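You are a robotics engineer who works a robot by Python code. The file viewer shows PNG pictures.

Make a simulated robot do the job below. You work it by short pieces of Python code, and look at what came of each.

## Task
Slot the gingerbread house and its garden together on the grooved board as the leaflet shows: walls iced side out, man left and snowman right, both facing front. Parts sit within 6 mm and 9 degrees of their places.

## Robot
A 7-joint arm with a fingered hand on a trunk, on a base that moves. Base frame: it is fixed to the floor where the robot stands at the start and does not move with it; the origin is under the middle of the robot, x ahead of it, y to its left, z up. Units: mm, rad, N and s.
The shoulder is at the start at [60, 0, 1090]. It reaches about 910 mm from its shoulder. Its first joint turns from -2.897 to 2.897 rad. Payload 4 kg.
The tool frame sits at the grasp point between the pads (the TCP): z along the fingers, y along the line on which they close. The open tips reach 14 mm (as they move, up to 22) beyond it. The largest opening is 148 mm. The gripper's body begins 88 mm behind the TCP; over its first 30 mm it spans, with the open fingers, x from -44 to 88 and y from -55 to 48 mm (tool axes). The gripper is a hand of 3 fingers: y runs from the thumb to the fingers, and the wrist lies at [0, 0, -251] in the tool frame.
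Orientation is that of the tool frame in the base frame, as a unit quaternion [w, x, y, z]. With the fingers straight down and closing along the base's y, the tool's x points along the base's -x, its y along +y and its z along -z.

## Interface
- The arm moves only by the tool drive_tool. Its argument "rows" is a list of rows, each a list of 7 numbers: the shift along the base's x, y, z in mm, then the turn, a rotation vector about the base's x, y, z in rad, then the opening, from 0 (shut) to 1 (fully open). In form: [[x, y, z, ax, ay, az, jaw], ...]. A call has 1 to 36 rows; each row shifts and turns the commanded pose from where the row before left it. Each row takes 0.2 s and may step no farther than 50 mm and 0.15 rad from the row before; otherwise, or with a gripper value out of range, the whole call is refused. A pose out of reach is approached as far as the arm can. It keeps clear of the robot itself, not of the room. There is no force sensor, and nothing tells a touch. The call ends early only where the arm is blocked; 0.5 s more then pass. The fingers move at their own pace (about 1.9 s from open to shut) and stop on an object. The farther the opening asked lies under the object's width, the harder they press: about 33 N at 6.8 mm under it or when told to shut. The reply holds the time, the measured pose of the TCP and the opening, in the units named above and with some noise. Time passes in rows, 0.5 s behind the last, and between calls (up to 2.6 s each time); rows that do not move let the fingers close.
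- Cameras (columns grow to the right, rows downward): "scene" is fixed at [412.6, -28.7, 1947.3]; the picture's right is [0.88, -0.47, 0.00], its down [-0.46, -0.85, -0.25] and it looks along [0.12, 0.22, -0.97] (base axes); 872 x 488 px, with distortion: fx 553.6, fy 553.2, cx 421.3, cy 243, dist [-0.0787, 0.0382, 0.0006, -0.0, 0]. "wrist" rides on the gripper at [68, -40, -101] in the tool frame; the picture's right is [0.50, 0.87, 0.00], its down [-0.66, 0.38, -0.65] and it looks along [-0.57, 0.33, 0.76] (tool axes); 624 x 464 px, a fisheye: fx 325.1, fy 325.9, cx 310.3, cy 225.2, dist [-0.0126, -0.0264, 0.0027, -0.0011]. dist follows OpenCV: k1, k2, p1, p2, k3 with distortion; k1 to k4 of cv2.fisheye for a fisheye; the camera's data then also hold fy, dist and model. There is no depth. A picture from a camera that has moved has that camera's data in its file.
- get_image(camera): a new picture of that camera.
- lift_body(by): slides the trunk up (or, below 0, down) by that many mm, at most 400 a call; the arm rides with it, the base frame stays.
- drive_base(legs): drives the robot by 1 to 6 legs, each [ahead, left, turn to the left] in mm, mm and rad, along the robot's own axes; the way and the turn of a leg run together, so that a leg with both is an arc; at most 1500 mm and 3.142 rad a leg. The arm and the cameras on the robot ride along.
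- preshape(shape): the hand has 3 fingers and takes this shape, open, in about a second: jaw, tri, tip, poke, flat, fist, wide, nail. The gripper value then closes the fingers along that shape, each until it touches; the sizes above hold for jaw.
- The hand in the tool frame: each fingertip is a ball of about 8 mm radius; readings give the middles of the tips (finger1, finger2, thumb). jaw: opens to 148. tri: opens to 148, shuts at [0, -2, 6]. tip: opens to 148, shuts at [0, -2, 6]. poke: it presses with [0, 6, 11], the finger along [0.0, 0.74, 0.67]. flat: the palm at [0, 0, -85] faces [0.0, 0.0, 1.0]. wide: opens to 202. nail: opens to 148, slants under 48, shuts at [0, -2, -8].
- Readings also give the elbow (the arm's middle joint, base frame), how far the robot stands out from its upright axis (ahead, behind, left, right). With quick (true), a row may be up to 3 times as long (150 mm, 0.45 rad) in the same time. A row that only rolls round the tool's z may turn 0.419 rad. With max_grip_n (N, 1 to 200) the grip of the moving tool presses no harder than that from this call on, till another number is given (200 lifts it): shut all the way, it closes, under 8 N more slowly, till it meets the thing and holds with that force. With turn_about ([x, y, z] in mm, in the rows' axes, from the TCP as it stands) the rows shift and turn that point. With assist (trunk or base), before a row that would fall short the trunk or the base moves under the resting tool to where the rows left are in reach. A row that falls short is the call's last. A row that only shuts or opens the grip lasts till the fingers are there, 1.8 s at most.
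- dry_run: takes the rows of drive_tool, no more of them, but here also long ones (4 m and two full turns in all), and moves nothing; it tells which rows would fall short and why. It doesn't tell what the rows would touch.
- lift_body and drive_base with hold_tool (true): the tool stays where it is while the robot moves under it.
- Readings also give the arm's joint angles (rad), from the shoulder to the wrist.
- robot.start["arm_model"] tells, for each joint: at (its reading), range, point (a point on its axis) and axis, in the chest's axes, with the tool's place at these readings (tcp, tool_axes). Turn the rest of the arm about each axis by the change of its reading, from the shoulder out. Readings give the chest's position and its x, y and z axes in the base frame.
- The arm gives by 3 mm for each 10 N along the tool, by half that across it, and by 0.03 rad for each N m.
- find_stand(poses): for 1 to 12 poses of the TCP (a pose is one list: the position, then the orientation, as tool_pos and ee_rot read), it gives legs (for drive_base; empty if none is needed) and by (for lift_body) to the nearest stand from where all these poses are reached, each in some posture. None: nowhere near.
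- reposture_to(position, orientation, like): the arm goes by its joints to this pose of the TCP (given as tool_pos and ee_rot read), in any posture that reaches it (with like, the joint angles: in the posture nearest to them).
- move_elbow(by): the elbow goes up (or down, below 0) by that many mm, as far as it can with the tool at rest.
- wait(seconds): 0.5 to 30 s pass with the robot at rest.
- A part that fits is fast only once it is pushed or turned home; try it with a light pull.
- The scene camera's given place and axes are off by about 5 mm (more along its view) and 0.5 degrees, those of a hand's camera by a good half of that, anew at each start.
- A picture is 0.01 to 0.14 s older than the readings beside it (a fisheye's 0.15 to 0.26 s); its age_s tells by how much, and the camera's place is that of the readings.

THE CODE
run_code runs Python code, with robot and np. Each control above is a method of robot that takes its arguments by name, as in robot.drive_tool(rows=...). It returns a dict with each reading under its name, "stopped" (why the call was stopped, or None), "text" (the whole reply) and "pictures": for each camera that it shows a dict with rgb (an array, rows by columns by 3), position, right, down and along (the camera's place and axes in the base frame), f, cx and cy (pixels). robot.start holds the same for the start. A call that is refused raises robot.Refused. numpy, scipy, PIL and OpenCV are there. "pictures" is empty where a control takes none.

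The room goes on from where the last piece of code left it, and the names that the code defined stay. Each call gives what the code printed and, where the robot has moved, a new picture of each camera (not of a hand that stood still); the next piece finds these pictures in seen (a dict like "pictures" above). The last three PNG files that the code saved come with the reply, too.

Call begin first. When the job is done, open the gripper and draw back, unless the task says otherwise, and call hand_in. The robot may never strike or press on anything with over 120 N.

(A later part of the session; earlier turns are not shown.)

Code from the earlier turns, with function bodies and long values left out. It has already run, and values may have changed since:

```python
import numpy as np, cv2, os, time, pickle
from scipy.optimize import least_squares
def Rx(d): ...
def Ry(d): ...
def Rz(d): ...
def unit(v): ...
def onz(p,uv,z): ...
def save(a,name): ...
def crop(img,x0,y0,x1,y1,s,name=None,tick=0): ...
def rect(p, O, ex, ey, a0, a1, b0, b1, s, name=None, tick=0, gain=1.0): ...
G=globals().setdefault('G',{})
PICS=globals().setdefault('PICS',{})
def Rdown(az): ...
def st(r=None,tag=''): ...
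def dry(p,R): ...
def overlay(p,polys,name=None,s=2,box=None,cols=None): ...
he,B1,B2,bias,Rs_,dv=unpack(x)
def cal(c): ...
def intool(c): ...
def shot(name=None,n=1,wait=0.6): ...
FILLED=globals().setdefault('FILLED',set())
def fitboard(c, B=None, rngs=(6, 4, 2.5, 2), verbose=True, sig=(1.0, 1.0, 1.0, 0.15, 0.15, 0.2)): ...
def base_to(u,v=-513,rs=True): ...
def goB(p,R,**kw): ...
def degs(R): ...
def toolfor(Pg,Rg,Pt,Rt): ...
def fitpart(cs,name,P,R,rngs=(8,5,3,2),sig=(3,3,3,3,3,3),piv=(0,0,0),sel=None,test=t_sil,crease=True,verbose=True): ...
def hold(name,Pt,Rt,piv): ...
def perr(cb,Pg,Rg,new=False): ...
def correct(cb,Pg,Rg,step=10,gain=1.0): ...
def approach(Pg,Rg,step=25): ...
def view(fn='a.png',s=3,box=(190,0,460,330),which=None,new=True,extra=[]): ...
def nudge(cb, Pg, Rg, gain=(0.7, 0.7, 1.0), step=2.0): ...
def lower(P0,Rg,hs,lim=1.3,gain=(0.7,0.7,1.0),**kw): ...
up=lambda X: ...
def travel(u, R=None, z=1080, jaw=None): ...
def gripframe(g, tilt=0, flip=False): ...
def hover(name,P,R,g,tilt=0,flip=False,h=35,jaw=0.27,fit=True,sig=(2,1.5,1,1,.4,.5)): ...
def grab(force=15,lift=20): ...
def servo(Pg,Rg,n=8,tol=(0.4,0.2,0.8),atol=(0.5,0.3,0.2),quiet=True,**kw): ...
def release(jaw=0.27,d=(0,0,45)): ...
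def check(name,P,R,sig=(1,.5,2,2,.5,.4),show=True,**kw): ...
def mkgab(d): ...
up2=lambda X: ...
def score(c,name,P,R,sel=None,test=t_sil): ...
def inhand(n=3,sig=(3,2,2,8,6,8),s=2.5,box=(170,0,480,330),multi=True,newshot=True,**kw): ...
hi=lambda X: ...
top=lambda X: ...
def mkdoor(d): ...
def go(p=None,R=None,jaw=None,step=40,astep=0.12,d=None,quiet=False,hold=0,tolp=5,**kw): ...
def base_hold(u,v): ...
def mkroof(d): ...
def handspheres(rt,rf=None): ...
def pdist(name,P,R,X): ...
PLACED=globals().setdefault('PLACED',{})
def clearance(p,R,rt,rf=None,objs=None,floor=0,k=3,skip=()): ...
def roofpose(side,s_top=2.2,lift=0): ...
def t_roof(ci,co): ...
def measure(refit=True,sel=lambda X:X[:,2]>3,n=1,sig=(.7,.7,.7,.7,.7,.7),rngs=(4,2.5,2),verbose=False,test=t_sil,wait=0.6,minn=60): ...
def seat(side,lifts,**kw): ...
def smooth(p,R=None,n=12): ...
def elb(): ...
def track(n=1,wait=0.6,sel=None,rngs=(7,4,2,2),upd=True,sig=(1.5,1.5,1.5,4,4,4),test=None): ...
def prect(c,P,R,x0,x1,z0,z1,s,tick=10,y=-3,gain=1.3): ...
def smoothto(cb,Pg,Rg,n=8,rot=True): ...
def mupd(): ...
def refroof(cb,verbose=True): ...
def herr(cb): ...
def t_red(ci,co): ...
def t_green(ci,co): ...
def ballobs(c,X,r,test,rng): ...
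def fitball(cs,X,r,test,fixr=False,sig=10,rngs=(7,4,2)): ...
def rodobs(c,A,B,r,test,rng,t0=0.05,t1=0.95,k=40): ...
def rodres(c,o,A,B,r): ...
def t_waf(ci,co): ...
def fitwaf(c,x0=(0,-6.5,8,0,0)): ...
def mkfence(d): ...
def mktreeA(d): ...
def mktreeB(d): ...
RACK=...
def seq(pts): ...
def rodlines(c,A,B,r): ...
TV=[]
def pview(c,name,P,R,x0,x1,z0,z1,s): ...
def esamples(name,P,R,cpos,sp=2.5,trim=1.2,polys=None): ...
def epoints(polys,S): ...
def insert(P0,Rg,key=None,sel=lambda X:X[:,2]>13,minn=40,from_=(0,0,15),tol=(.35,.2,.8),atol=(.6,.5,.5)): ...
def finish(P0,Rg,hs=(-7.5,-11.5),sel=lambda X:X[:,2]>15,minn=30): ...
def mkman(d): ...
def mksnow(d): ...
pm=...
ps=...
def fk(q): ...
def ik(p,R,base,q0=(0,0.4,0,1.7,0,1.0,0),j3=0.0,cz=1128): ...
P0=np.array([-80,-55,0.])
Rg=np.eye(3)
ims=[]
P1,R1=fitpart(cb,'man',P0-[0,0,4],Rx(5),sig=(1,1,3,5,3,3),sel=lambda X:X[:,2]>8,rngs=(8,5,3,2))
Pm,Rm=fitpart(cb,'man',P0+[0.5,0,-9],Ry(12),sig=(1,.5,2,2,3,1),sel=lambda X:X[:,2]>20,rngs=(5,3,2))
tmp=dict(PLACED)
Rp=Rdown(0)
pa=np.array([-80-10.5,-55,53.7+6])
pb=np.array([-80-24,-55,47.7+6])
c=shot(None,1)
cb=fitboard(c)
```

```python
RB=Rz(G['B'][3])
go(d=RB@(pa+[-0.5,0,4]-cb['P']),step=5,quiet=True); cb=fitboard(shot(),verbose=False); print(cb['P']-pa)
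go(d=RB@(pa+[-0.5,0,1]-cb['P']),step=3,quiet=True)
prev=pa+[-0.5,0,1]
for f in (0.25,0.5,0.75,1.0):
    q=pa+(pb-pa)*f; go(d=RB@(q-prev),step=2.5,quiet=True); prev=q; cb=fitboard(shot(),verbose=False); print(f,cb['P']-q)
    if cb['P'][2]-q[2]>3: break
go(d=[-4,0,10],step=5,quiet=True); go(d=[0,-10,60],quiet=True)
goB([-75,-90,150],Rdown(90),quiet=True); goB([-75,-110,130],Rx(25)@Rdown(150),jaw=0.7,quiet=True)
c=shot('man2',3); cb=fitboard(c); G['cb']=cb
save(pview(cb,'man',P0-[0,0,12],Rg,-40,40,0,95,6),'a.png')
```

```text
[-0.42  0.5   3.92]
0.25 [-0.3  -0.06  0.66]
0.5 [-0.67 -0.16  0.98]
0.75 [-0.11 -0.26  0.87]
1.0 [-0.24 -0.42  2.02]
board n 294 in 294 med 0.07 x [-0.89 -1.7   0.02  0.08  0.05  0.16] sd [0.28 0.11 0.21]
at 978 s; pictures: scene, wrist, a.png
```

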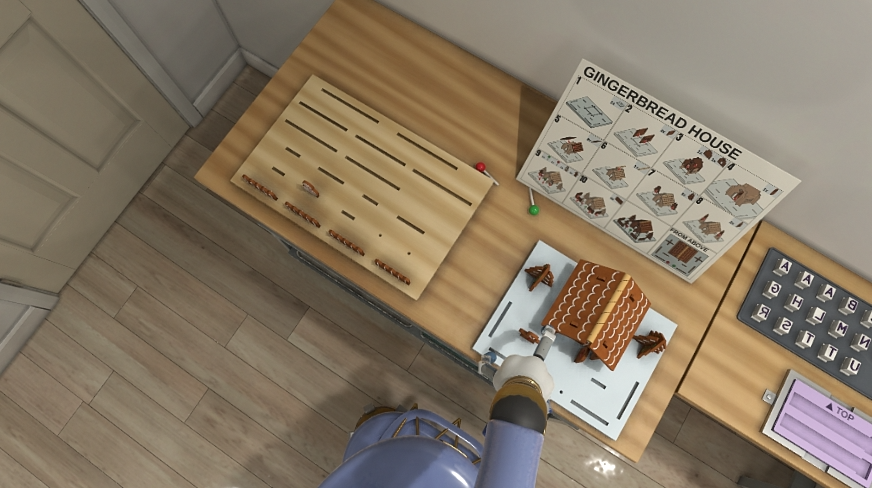

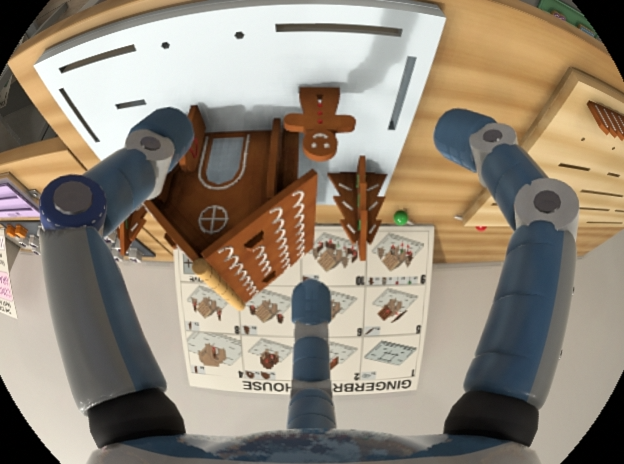

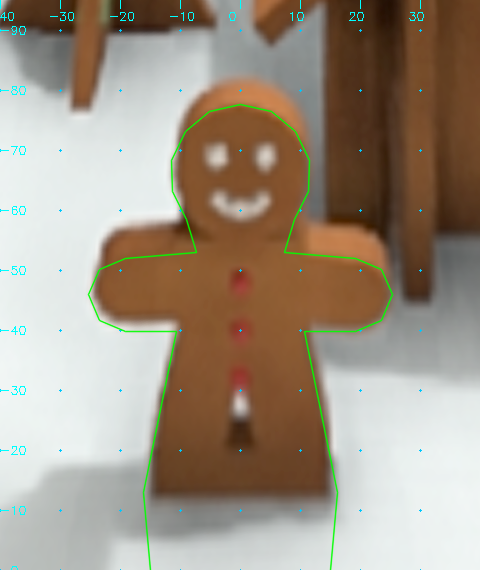

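```python
go(d=[0,0,80],quiet=True); go([G['p'][0],-90,1070],Rdown(90),jaw=0.2,quiet=True); travel(-560,Rdown(0),z=1070)
go([-523,-60,1040],Rdown(-40),quiet=True)
c,P1,R1=hover('snow',*RACK['snow'][1:],(0,39),tilt=28,flip=True,h=50,jaw=0.2,sig=(1,1,.7,1,.3,.4)); print(elb(),G['r']['joint angles'])
assert np.abs(P1-RACK['snow'][1]).max()<2.5
grab(force=15); del RACK['snow']
p,Rtp=gripframe((0,39),28,True); K0=(G['Pt'].copy(),G['Rt'].copy())
go(d=[0,0,130],quiet=True); base_to(100,-540)
goB([95,-85,200],Rtp,quiet=True); goB([100,-80,75],Rtp)
inhand(s=3.5,box=(230,20,430,250),sig=(1.,1.5,1.,8,2,8))
```

```text
base (array([-560.78, -516.86]), np.float64(0.0792137877766406)) [-555.41  -19.28 1070.6 ]
fit snow n 32 in 32 med 0.06 x [-0.36 -0.22  0.66  0.09 -0.02 -0.2 ] sd [0.37 0.15 0.35 0.17 0.27 0.21]
seen at [-523.35  -59.31  848.66] d [-0.35 -0.17  0.66]
[-527.1 -253.3 1398.6] [0.098, 0.559, -0.342, 1.974, 0.763, 1.012, 2.203]
grip 5.4 [[5.0, 5.1, 5.4], [-6.4, 4.1, 4.9], [-0.1, -12.0, 5.5]]
base (array([ 100.01, -541.23]), np.float64(-0.20726510978877125)) [ 140.25  -88.18 1041.8 ]
 p [ 181.11 -111.4   934.1 ] err [-1.95 -1.45 -0.41] rot [-0.09  0.18  0.24] w 5.0 
5.0 [[4.8, 4.3, 4.8], [-5.5, 4.1, 5.4], [-0.1, -12.0, 5.5]]
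scores [33, 33, 33, 33, 33, 33]
fit snow n 44 in 44 med 0.07 x [ 0.18  0.05  0.06 -0.02 -0.07  0.04] sd [0.42 0.13 0.21 0.13 0.57 0.19]
grip point in tool [-0.08 -4.3   3.98] turn [-3.12  0.19  0.09]
at 1010 s; pictures: scene, wrist, a.png
```

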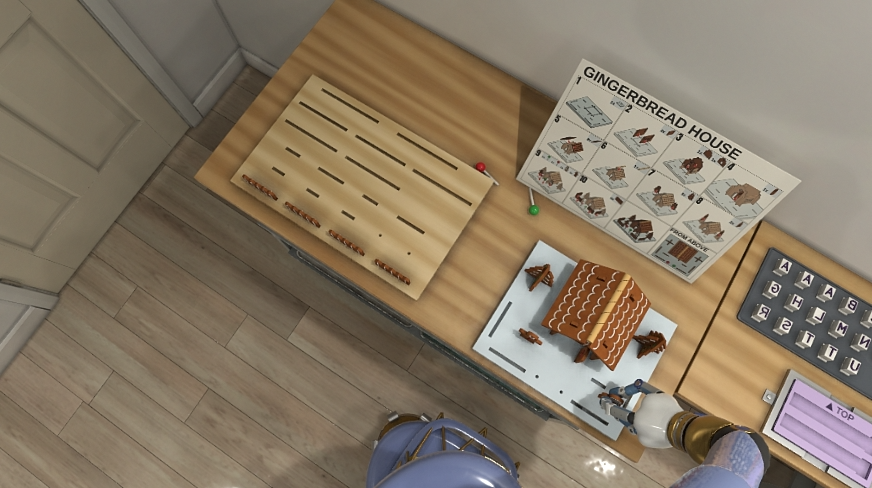

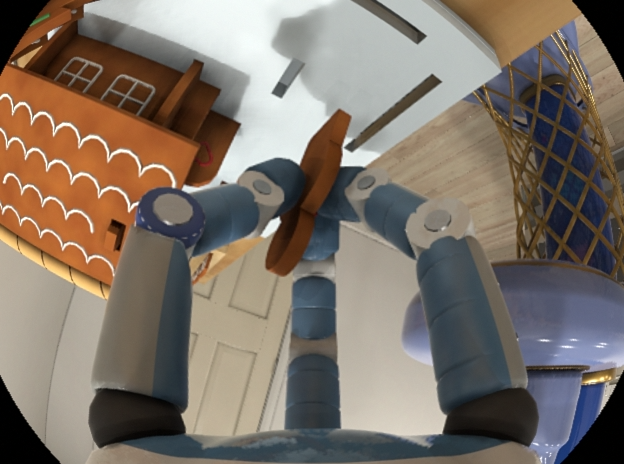

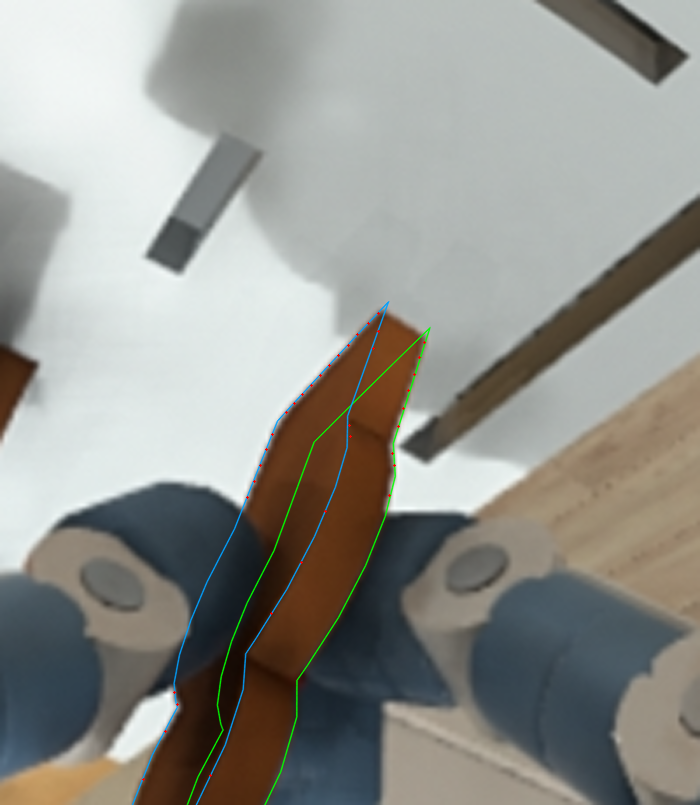

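```python
P0=np.array([79.8,-55,0.]); Rg=np.eye(3)
pt,Rt_=toolfor(P0-[0,0,12],Rg,G['Pt'],G['Rt']); print(clearance(pt,Rt_,12,7,k=2),clearance(pt,Rt_,18,k=2))
ok=insert(P0,Rg,from_=(0,-8,15),sel=lambda X:X[:,2]>8) and finish(P0,Rg,hs=(-6.5,-9,-11.3))
if ok:
    go(jaw=0.14,quiet=True); go(d=-G['R'][:,2]*45,step=6,quiet=True); go(d=[5,-25,30],quiet=True); FILLED.add('snow'); PLACED['snow']=('snow',np.array([80,-55,-12.]),Rg)
    goB([100,-100,150],Rdown(0),quiet=True); goB([80,-100,150],Rdown(90),quiet=True); goB([60,-110,130],Rx(25)@Rdown(150),jaw=0.7,quiet=True)
    c=shot('snow1',3); cb=fitboard(c); G['cb']=cb
    save(np.hstack([pview(cb,*PLACED['snow'],-35,35,0,90,6),pview(TV[2],'snow',*ps[1],-35,35,0,90,6)]),'a.png')
else: view(s=3,box=(250,20,420,240),which=['snow'],new=False)
```

```text
[(5.4, 'roofR', 'th1'), (13.9, 'floor', 'f12')] [(5.3, 'roofR', 'th1'), (9.2, 'floor', 'f12')]
 servo 9 err [-0.05 -0.09  0.05] [ 0.22  0.15 -0.05] slip [ 0.04 -0.03  0.04 -0.05  0.01  0.02] nb 85
 h 1 err [-0.2  -0.03 -0.02] [ 0.24  0.15 -0.03] slip [ 0.05 -0.03  0.04 -0.05 -0.01  0.  ] part [-0.16 -0.06  0.01]
 h -1.5 err [-0.33  0.23 -0.01] [ 0.23  0.16 -0.06] slip [ 0.06 -0.02  0.03 -0.04 -0.01  0.02] part [-0.27  0.21  0.01]
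 h -4 err [ 0.18 -0.39 -0.07] [ 0.29  0.15 -0.06] slip [-0.08  0.08  0.03  0.14  0.    0.08] part [ 0.1  -0.31 -0.05]
 h -6.5 err [ 0.07 -0.3   0.74] [ 0.25  0.17 -0.07] slip [ 0.02 -0.01  0.02 -0.02  0.01  0.13] part [ 0.09 -0.31  0.76]
 h -9 err [ 0.12 -0.15 -0.13] [ 0.29  0.15 -0.08] slip [-0.   -0.06 -0.03 -0.07  0.01  0.1 ] part [ 0.12 -0.21 -0.15]
 h -11.3 err [-0.15  0.29  0.09] [ 0.29  0.19 -0.08] slip [ 0.05 -0.    0.01 -0.02  0.    0.07] part [-0.1   0.29  0.09]
board n 239 in 239 med 0.08 x [-0.93 -0.54 -0.25  0.01 -0.02  0.01] sd [0.32 0.11 0.18]
at 1043 s; pictures: scene, wrist, a.png
```

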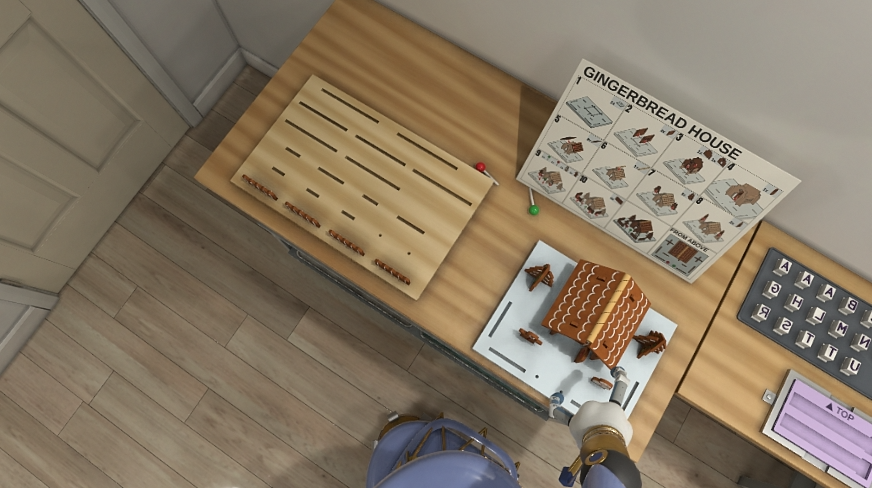

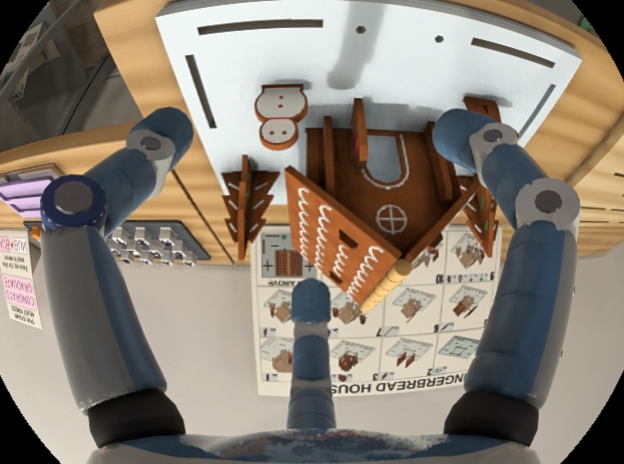

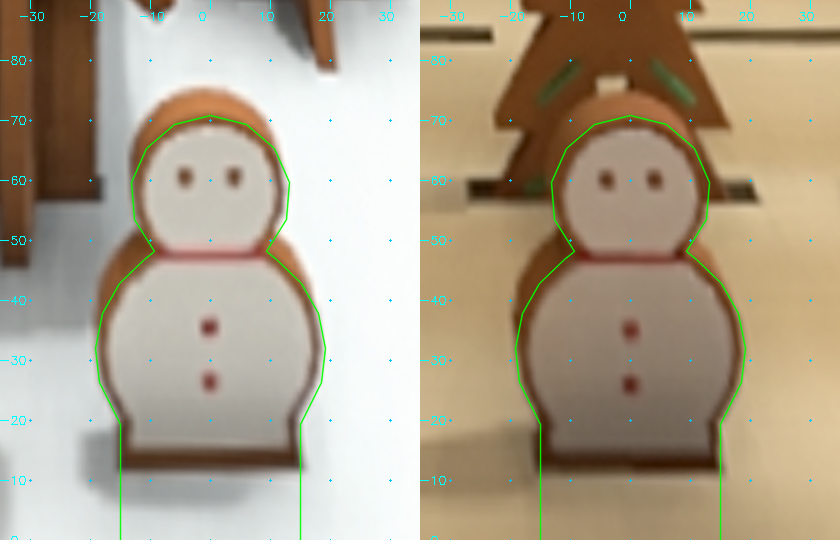

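```python
ims=[]
for k in ('cal1','cal2','door_done','snow1','man2'):
    c_=PICS[k]; c_=cal(c_) if 'P' not in c_ else c_
    q=fitboard(c_,B=(B1 if k.startswith('cal') else G['B']),verbose=False); out=[]
    for s in (-1,1):
        a=rect(q,[27.5*s,-110,0],[1,0,0],[0,1,0],-8,8,8,-8,10); g=a[...,1].astype(float); hi=np.median(g); lo=np.percentile(g,4); m=g<(hi+lo)/2
        yy,xx=np.nonzero(m); out.append((round(27.5*s-8+xx.mean()/10,2),round(-110+8-yy.mean()/10,2),round(2*np.sqrt(m.sum()/np.pi)/10,2))) if m.any() else None; ims.append(a)
    print(k,out)
go(d=[0,0,80],quiet=True); travel(-130,Rdown(150),z=1060,jaw=0.3); base_hold(-120,-500)
go([-111,120,1040],quiet=True); go([-111,150,930],quiet=True); go([-111,158,895],step=15,quiet=True)
c=shot('grn0',3)
GB_,gr,n_=fitball([c],np.array([-111,160,850.]),10,t_green,fixr=True,sig=np.array([5,5,.3])); print(GB_,n_)
save(np.vstack([np.hstack(ims)[:,:1280],np.pad(rect(c,GB_*[1,1,0]+[0,0,843],Rz(135)[:,0],Rz(135)[:,1],-20,80,20,-20,10,tick=10),((0,0),(0,280),(0,0)))]),'a.png')
```

```text
cal1 [(np.float64(-27.22), np.float64(-108.13), np.float64(5.93)), (np.float64(28.77), np.float64(-110.05), np.float64(6.84))]
cal2 [(np.float64(-26.98), np.float64(-108.06), np.float64(5.95)), (np.float64(25.71), np.float64(-110.04), np.float64(6.84))]
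door_done [(np.float64(-27.04), np.float64(-108.06), np.float64(5.98)), (np.float64(27.05), np.float64(-108.06), np.float64(6.13))]
snow1 [(np.float64(-27.07), np.float64(-108.14), np.float64(6.02)), (np.float64(26.97), np.float64(-108.14), np.float64(6.05))]
man2 [(np.float64(-26.67), np.float64(-108.1), np.float64(5.96)), (np.float64(27.26), np.float64(-108.1), np.float64(5.95))]
base (array([-128.84, -512.67]), np.float64(-0.09267355076260651)) [-133.96  -31.55 1059.5 ]
base (array([-120.89, -497.86]), np.float64(-0.03537777124952413)) [-132.55  -31.89 1061.  ]
[-114.35  155.87  852.94] [26]
at 1055 s; pictures: scene, wrist, a.png
```

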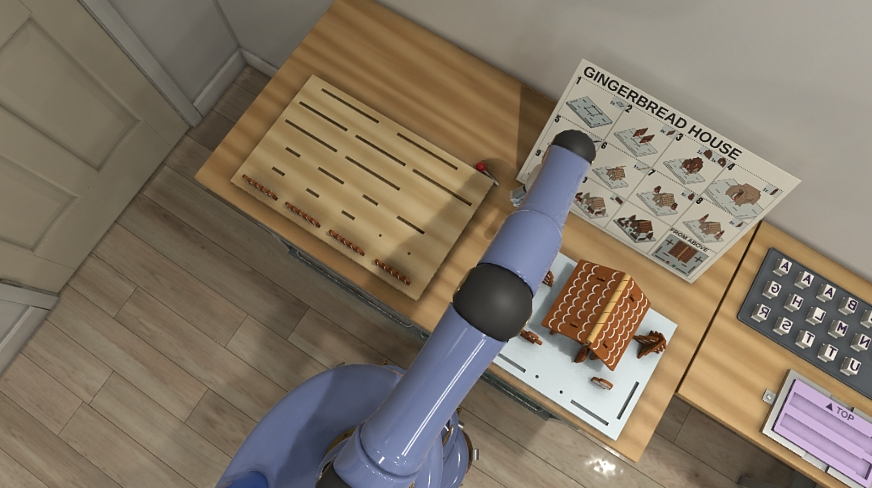

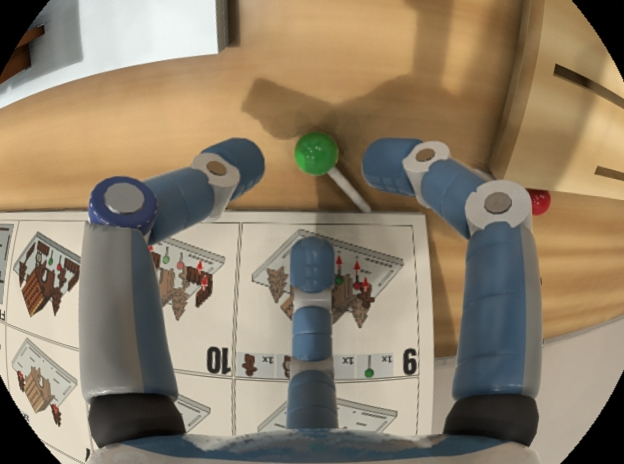

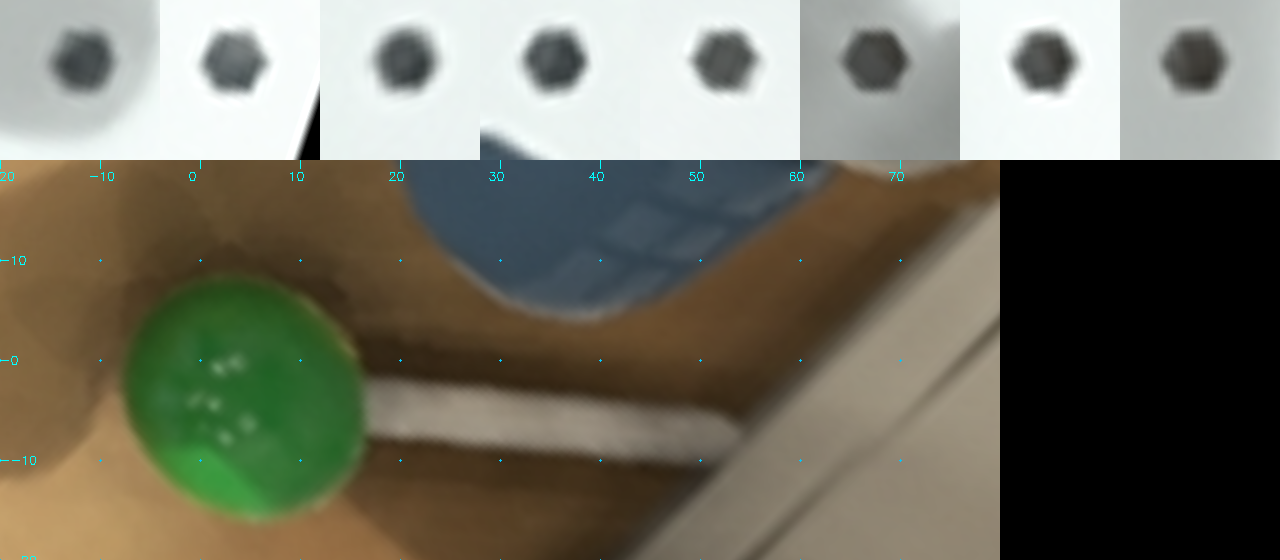

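```python
import inspect
st()
c=shot('grn1')
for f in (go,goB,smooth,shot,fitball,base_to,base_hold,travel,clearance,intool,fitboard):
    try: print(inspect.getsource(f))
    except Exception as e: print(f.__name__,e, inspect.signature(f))
```

```text
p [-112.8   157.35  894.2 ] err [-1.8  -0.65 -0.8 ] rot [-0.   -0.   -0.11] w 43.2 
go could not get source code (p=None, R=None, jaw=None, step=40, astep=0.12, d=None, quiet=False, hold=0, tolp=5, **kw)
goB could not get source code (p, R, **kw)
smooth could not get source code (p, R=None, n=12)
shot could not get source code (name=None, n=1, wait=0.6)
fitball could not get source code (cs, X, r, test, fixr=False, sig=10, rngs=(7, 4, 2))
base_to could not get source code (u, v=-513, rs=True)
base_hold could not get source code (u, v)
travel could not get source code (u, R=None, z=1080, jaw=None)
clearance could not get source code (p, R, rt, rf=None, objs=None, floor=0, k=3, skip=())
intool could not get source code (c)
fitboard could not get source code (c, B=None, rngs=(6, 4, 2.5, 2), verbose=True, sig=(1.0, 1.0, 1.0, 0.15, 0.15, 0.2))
at 1055 s; pictures: scene, wrist
```

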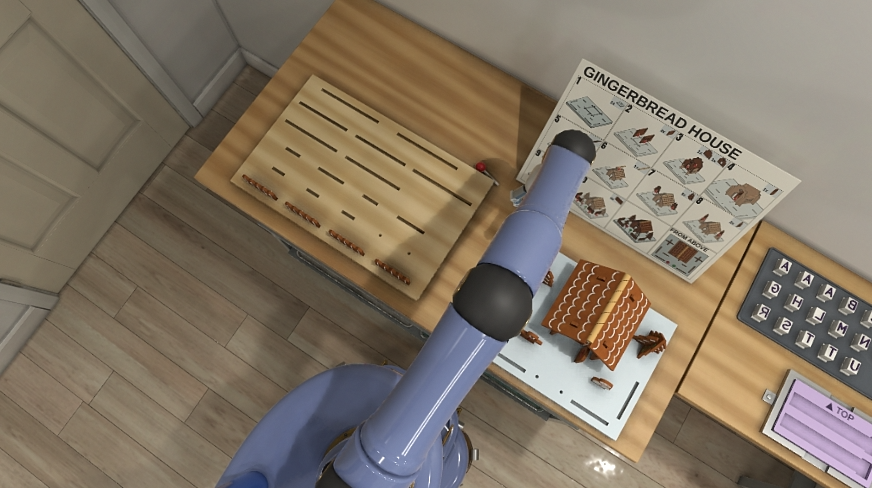

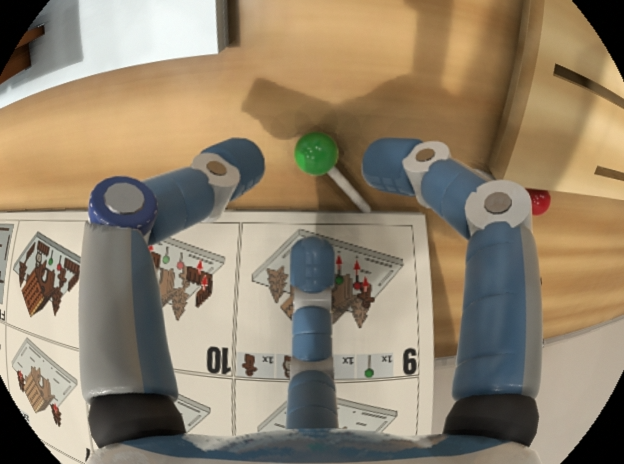

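```python
import os,glob
os.chdir('/workdir/runs/start0') if os.path.isdir('/workdir/runs/start0') else None
print(os.getcwd())
fs=sorted(glob.glob('lib*.py'),key=lambda s:(len(s),s))
for f in fs: print(f,os.path.getsize(f))
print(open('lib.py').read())
```

```text
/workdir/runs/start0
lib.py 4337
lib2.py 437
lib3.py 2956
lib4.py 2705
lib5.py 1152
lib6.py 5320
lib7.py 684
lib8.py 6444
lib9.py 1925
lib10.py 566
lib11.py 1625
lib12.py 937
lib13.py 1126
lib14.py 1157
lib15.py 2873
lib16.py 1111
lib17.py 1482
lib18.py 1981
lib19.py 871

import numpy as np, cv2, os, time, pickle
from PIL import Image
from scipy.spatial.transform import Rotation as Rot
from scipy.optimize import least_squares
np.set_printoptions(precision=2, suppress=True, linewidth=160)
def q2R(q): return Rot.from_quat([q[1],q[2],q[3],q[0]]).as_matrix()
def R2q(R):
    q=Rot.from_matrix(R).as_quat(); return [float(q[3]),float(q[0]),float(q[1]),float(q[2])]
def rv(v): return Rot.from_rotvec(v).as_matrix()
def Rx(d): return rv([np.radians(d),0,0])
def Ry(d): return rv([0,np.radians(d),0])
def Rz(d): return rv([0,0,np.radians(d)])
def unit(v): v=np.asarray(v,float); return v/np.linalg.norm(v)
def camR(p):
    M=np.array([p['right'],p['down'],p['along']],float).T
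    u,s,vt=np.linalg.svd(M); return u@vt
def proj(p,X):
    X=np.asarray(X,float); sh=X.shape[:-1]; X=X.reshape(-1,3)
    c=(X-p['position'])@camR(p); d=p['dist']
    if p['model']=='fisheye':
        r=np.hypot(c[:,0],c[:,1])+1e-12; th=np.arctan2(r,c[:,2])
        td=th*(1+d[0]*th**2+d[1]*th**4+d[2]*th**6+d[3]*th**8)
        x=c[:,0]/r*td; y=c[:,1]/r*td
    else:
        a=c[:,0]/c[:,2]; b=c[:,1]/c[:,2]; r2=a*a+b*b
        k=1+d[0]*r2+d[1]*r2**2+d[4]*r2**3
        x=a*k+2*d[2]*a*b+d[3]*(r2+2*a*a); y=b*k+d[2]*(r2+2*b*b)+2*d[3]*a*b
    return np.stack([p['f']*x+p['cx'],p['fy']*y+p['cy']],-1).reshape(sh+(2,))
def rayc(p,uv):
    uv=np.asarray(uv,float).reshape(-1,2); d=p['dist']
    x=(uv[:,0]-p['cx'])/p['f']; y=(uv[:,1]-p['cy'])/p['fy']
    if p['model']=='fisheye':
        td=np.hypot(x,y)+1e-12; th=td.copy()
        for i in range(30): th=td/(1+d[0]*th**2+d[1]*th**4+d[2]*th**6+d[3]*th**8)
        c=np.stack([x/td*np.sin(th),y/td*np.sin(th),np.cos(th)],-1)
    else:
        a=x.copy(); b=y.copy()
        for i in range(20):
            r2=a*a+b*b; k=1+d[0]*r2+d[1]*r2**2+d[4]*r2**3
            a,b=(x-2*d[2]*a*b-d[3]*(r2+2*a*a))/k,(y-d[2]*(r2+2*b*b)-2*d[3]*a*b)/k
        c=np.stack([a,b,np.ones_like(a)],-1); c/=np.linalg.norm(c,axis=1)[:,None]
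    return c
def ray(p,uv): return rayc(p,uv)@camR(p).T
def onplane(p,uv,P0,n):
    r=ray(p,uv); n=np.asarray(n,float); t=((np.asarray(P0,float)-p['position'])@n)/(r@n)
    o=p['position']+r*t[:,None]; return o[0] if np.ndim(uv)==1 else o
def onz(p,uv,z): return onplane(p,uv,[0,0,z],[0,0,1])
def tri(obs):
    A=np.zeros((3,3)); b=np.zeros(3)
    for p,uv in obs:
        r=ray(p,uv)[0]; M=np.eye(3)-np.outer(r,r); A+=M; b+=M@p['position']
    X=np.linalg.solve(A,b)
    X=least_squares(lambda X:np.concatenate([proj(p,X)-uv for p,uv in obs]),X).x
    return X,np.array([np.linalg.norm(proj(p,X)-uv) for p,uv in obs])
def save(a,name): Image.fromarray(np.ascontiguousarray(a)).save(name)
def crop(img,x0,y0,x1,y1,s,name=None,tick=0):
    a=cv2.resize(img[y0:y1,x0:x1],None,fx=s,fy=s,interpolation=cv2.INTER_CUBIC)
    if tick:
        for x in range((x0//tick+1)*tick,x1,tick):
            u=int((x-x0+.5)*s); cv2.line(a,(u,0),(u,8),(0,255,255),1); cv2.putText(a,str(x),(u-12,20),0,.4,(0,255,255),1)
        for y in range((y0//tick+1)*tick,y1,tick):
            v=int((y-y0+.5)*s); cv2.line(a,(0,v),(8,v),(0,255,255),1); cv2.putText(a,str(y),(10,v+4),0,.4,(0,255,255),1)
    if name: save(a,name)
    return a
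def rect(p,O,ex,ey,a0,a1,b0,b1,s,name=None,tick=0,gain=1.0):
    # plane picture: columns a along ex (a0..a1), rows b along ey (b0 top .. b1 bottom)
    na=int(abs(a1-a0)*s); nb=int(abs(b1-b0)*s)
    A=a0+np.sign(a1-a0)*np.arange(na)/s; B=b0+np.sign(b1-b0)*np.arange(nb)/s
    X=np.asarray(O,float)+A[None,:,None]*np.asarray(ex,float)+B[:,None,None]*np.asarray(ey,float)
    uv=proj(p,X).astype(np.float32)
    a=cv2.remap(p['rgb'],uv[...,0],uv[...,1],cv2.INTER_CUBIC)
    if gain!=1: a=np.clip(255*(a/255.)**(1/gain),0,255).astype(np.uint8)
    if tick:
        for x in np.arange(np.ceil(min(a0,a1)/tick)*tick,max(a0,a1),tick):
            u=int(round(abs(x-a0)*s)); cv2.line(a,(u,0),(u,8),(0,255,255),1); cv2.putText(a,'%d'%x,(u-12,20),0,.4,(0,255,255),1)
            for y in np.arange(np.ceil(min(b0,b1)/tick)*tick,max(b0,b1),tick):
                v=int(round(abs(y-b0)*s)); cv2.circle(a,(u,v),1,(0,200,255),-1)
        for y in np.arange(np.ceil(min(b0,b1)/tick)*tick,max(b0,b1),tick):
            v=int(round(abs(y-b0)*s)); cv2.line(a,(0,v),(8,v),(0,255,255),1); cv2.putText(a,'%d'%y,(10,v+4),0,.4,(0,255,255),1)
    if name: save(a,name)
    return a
at 1055 s; pictures: none, as the robot has not moved
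```

```python
c=shot('grn1',3)
X,r,n=fitball([c,PICS['grn0']],np.array([-113.5,158,850.4]),10.4,t_green,fixr=True); print(X,r,n)
# radius if on table
for rr in (10,10.3,10.5,11):
    X_,r_,n=fitball([c],np.array([-113.5,158,850.4]),rr,t_green,fixr=True); print(rr,X_,X_[2]-rr)
print(c['P'],c['tips'],c['w'])
a=rect(c,[0,0,845],[1,0,0],[0,1,0],-170,-80,210,130,8,'a.png',tick=10)
crop(c['rgb'],260,110,400,230,6,'b.png',tick=10)
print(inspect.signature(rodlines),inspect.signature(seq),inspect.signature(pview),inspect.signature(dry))
```

```text
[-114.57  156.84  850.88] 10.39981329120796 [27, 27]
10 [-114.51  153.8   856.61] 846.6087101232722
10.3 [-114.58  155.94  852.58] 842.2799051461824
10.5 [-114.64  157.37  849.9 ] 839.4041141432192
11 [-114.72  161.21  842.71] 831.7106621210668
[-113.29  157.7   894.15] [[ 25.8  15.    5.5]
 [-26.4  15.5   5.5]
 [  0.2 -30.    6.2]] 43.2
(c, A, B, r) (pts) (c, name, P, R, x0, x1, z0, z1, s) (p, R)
at 1056 s; pictures: scene, wrist, a.png, b.png
```

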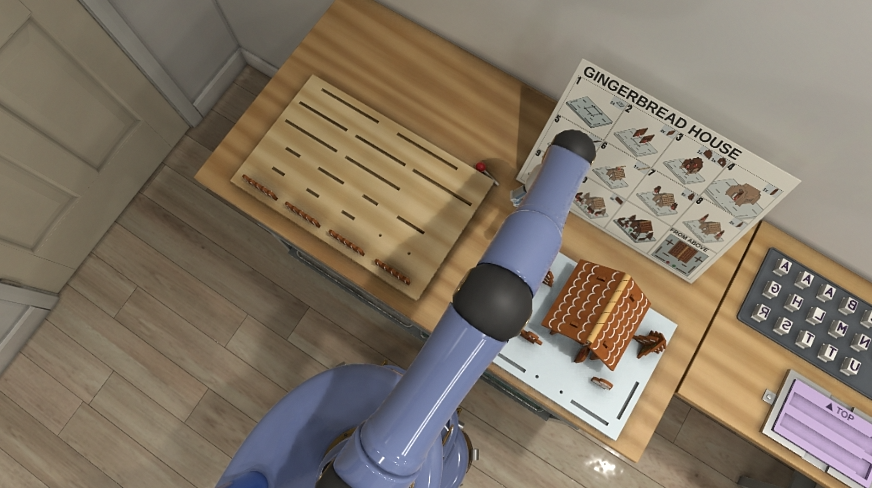

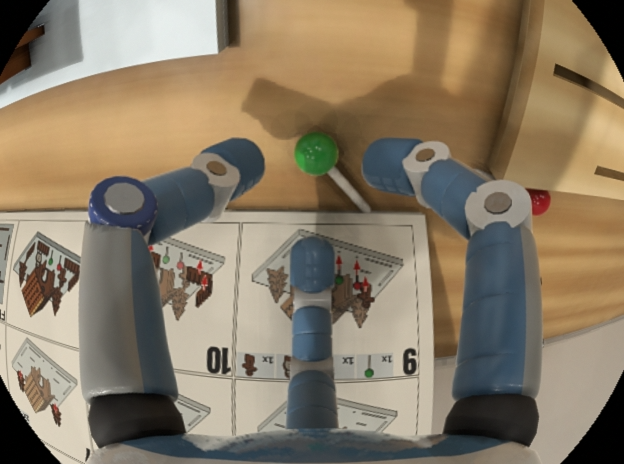

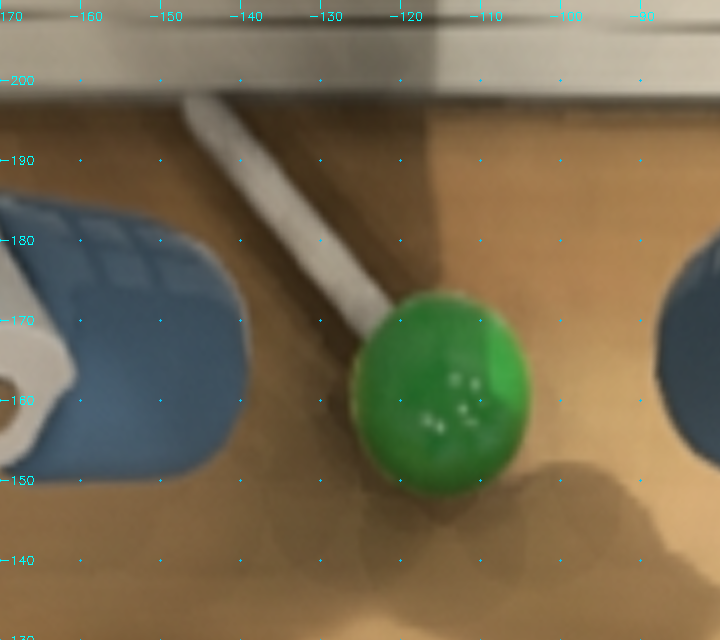

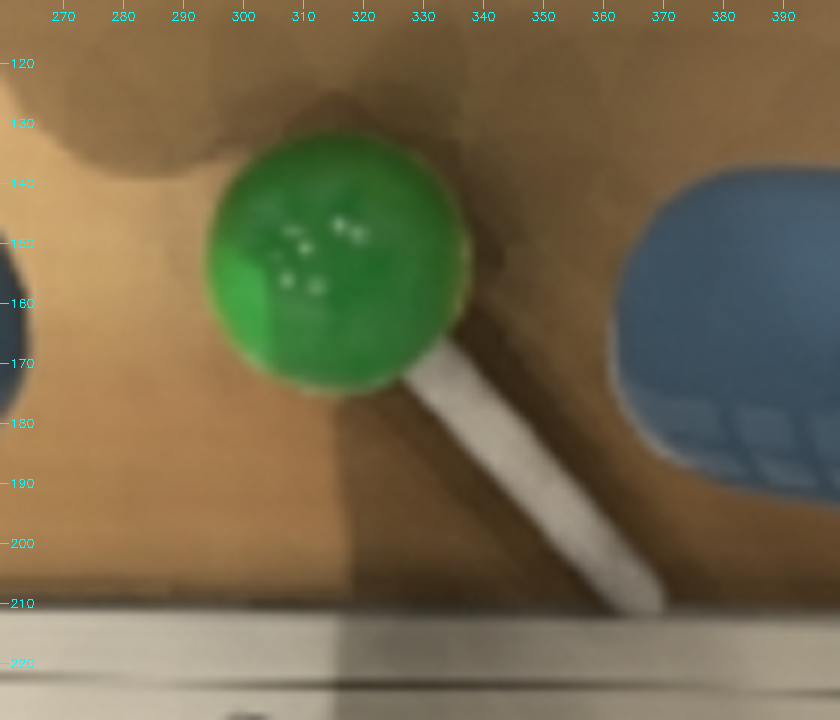

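```python
Xg,r,n=fitball([c],np.array([-114.6,157.2,850.5]),10.47,t_green,fixr=True); print(Xg)
off=G['p']-c['P']; print('cmd-meas',off)
go(np.array([Xg[0],Xg[1],872])+off,Rdown(139),jaw=0.25,step=10)
c=shot('grn2',3)
X,r,n=fitball([c],Xg,10.47,t_green,fixr=True); print(X,n,'in tool',(X-c['P'])@c['R'],c['tips'],c['w'])
```

```text
[-114.63  157.13  850.35]
cmd-meas [2.29 0.3  0.85]
 p [-112.26  157.28  872.2 ] err [ 0.08 -0.15 -0.65] rot [-0.09  0.07  0.04] w 36.3 
[-113.59  157.8   850.48] [24] in tool [ 0.18  0.3  21.9 ] [[ 21.4  12.4   6.2]
 [-21.8  13.2   5.6]
 [ -0.3 -27.2   6. ]] 36.6
at 1057 s; pictures: scene, wrist
```

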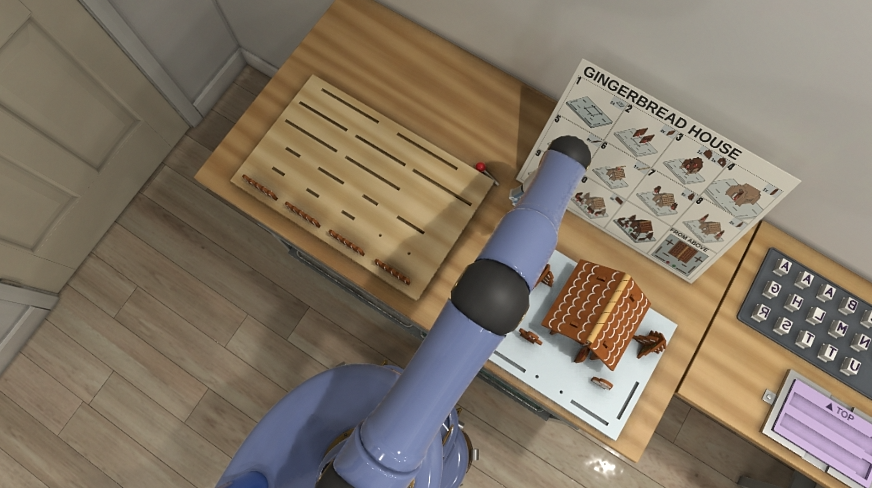

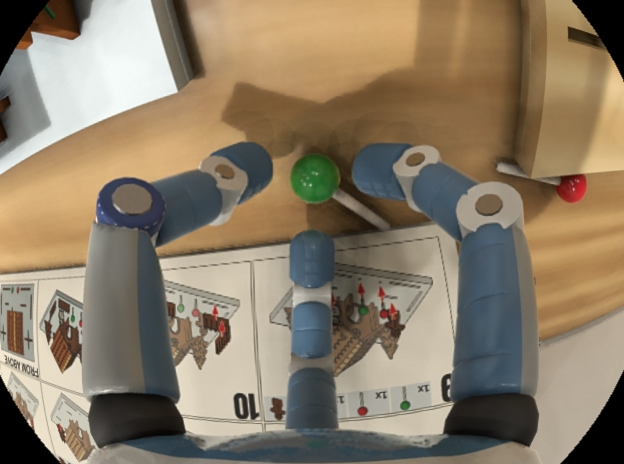

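```python
Xt=(X-c['P'])@c['R']
go(d=c['R']@(Xt-[0,0,5.3]),step=6)
c=shot('grn3',2); X,r,n=fitball([intool(c)],np.array([0,0,5.5]),10.47,t_green,fixr=True); print(X,n,c['P'])
go(jaw=0,max_grip_n=12)
c=shot('grn4',2); X,r,n=fitball([intool(c)],np.array([0,0,5.5]),10.47,t_green,fixr=True); print(X,n,c['P'],c['tips'],c['w'])
```

```text
p [-113.17  158.71  855.2 ] err [-0.45  1.25 -1.04] rot [-0.09  0.07  0.15] w 37.1 
[ 1.82 -0.55  2.85] [18] [-114.61  158.    855.32]
 p [-113.27  158.54  855.4 ] err [-0.55  1.08 -0.84] rot [-0.09  0.07  0.15] w 17.2 
[-0.14  1.28  5.25] [8] [-114.61  157.99  855.26] [[ 13.    7.4   4.6]
 [-13.7   6.8   5.3]
 [  0.  -14.8   5. ]] 17.2
at 1061 s; pictures: scene, wrist
```

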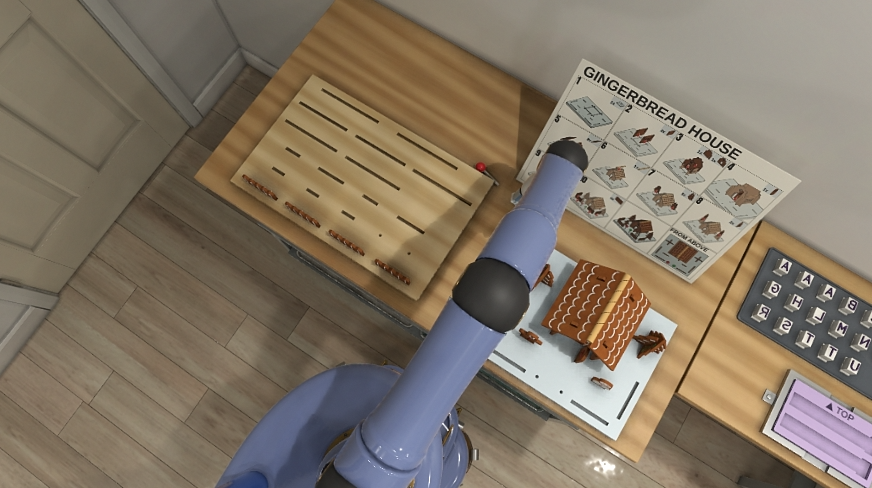

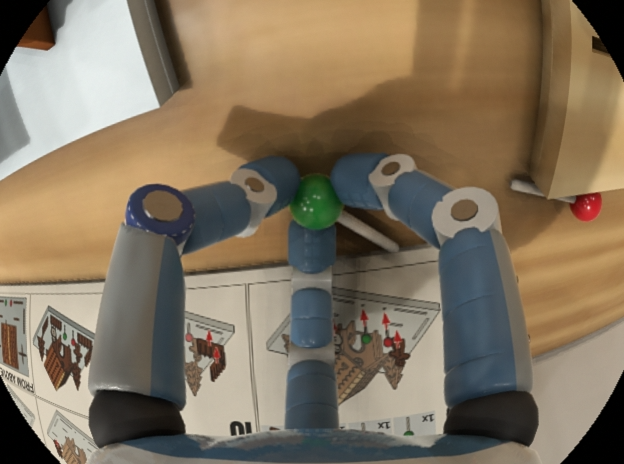

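```python
smooth(G['p']+[3,-5,1.5],n=4)
smooth(G['p']+[-8,-25,16],n=8)
c=shot('grn5',3); ct=intool(c); X,r,n=fitball([ct],np.array([0,0,5.5]),10.47,t_green,fixr=True); print(X,n,c['P'],c['tips'],c['w'])
a=crop(PICS['grn4']['rgb'],260,140,420,280,5,tick=10); b=crop(c['rgb'],260,140,420,280,5,tick=10); save(np.hstack([a,b]),'a.png')
```

```text
[0.79 0.69 4.26] [16] [-119.48  126.24  873.82] [[ 13.    7.4   4.6]
 [-13.7   6.8   5.3]
 [  0.  -14.8   5. ]] 17.2
at 1065 s; pictures: scene, wrist, a.png
```

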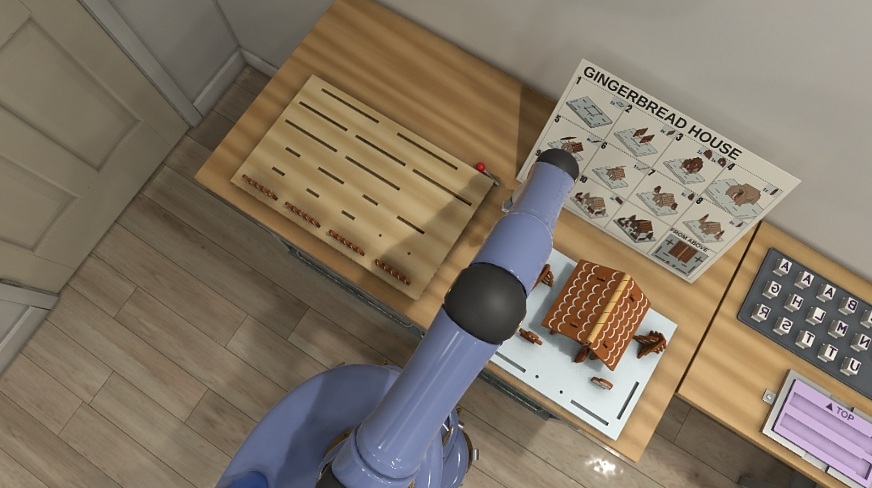

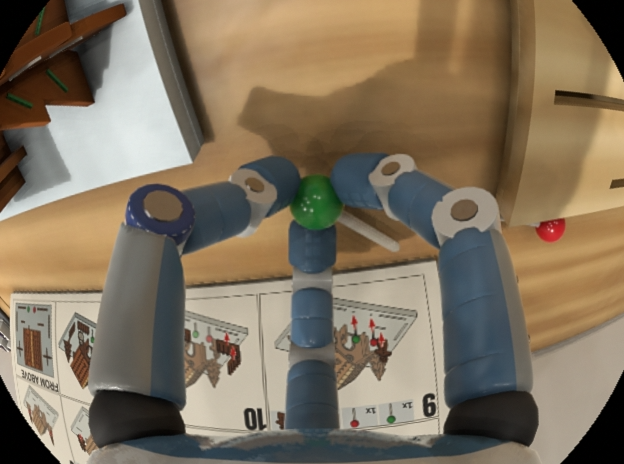

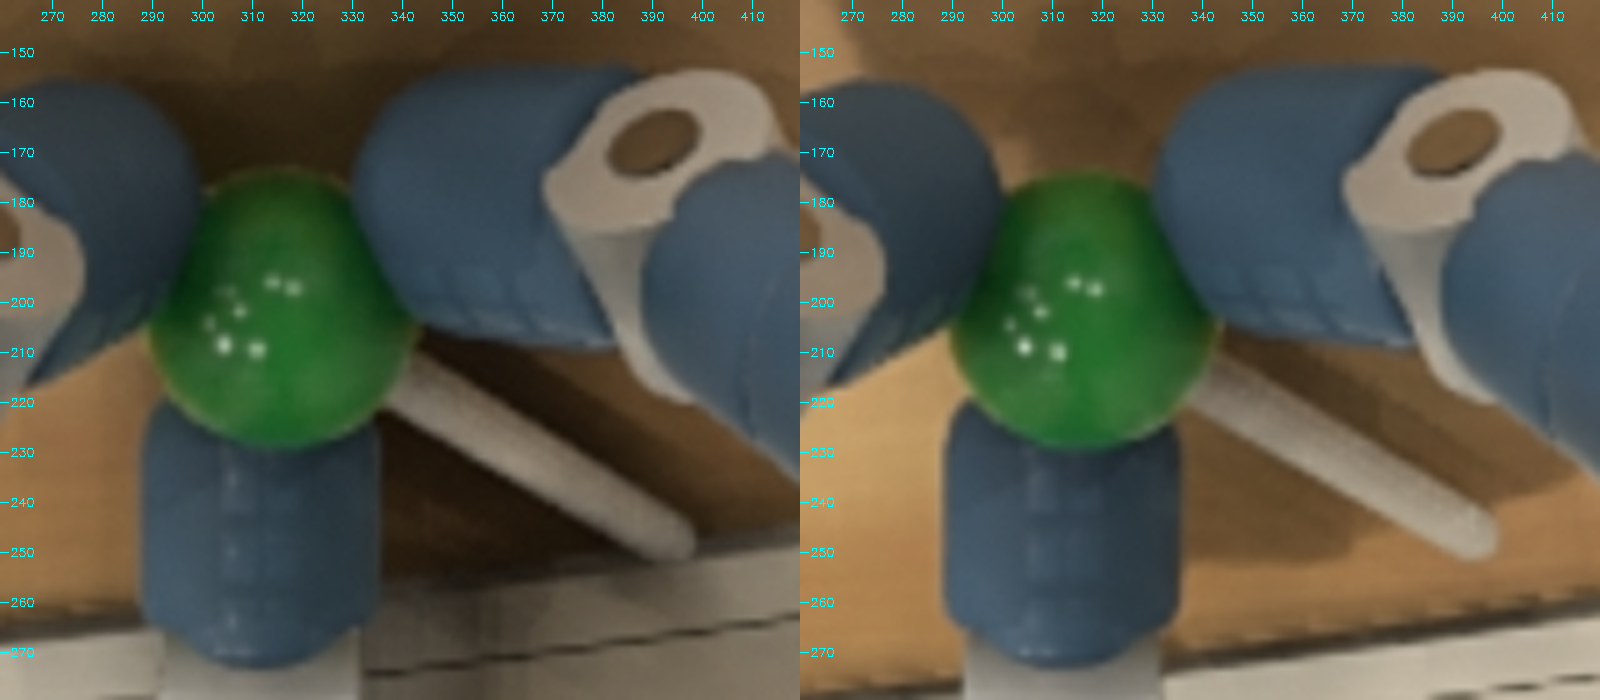

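```python
src='''
def t_stick(ci,co):
    si=ci[...,2]/(ci[...,0]+1.); so=co[...,2]/(co[...,0]+1.)
    return (si>0.62)&(si<1.05)&(so<si-0.08)
def stickpolys(c,C,E,rs=2.5,rb=10.47):
    d=unit(E-C); n=unit(np.cross(d,E-c['position'])); m=np.cross(d,n); t=np.radians(np.arange(0,361,20))
    v=unit(C-c['position']); a=unit(np.cross(v,d)); b=np.cross(v,a)
    return [np.array([C+d*rb+s*rs*n,E+s*rs*n]) for s in (-1,1)]+[E+rs*(np.outer(np.cos(t),n)+np.outer(np.sin(t),m)),C+rb*(np.outer(np.cos(t),a)+np.outer(np.sin(t),b))]
def endobs(c,C,E,rs,test,rng):
    d=unit(E-C); n=unit(np.cross(d,E-c['position'])); m=np.cross(d,n); m*=np.sign(m@(c['position']-E))
    s=1 if d@(E-c['position'])>0 else -1
    t=np.radians(np.linspace(-50,50,7)); N=np.outer(np.sin(t),n)+s*np.outer(np.cos(t),m); D=np.cross(d,N)
    return E+rs*N,D,np.tile(-d,(len(t),1))
'''
exec(src); open('lib20.py','w').write(src)
ct=intool(PICS['grn5'])
C0=np.array([0,0.3,5.0])
E=onz(ct,np.array([394.5,247.0]),12.8); print(E,np.linalg.norm(E-C0))
o=rodobs(ct,C0,E,2.5,t_stick,3,0.3,0.93); print(len(o[0]),(o[1]>0).sum())
def f(x):
    E_=np.array([x[0],x[1],12.8]); C_=C0+x[3:6]
    return np.concatenate([rodres(ct,o,C_,E_,x[2])/.15,x[3:6]/.5,[(np.linalg.norm(E_-C_)-np.linalg.norm(E-C0))/.1]])
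s=least_squares(f,[E[0],E[1],2.5,0,0,0],loss='soft_l1'); print(s.x,np.abs(s.fun).mean())
E1=np.array([*s.x[:2],12.8]); C1=C0+s.x[3:6]
a=overlay(ct,stickpolys(ct,C1,E1,s.x[2]),None,8,(280,165,410,265)); save(a,'a.png')
```

```text
[-8.67 51.49 12.8 ] 52.49986910436511
80 40
[-8.54 51.49  2.63  0.33  0.02  0.09] 0.18693747933979427
at 1065 s; pictures: a.png
```

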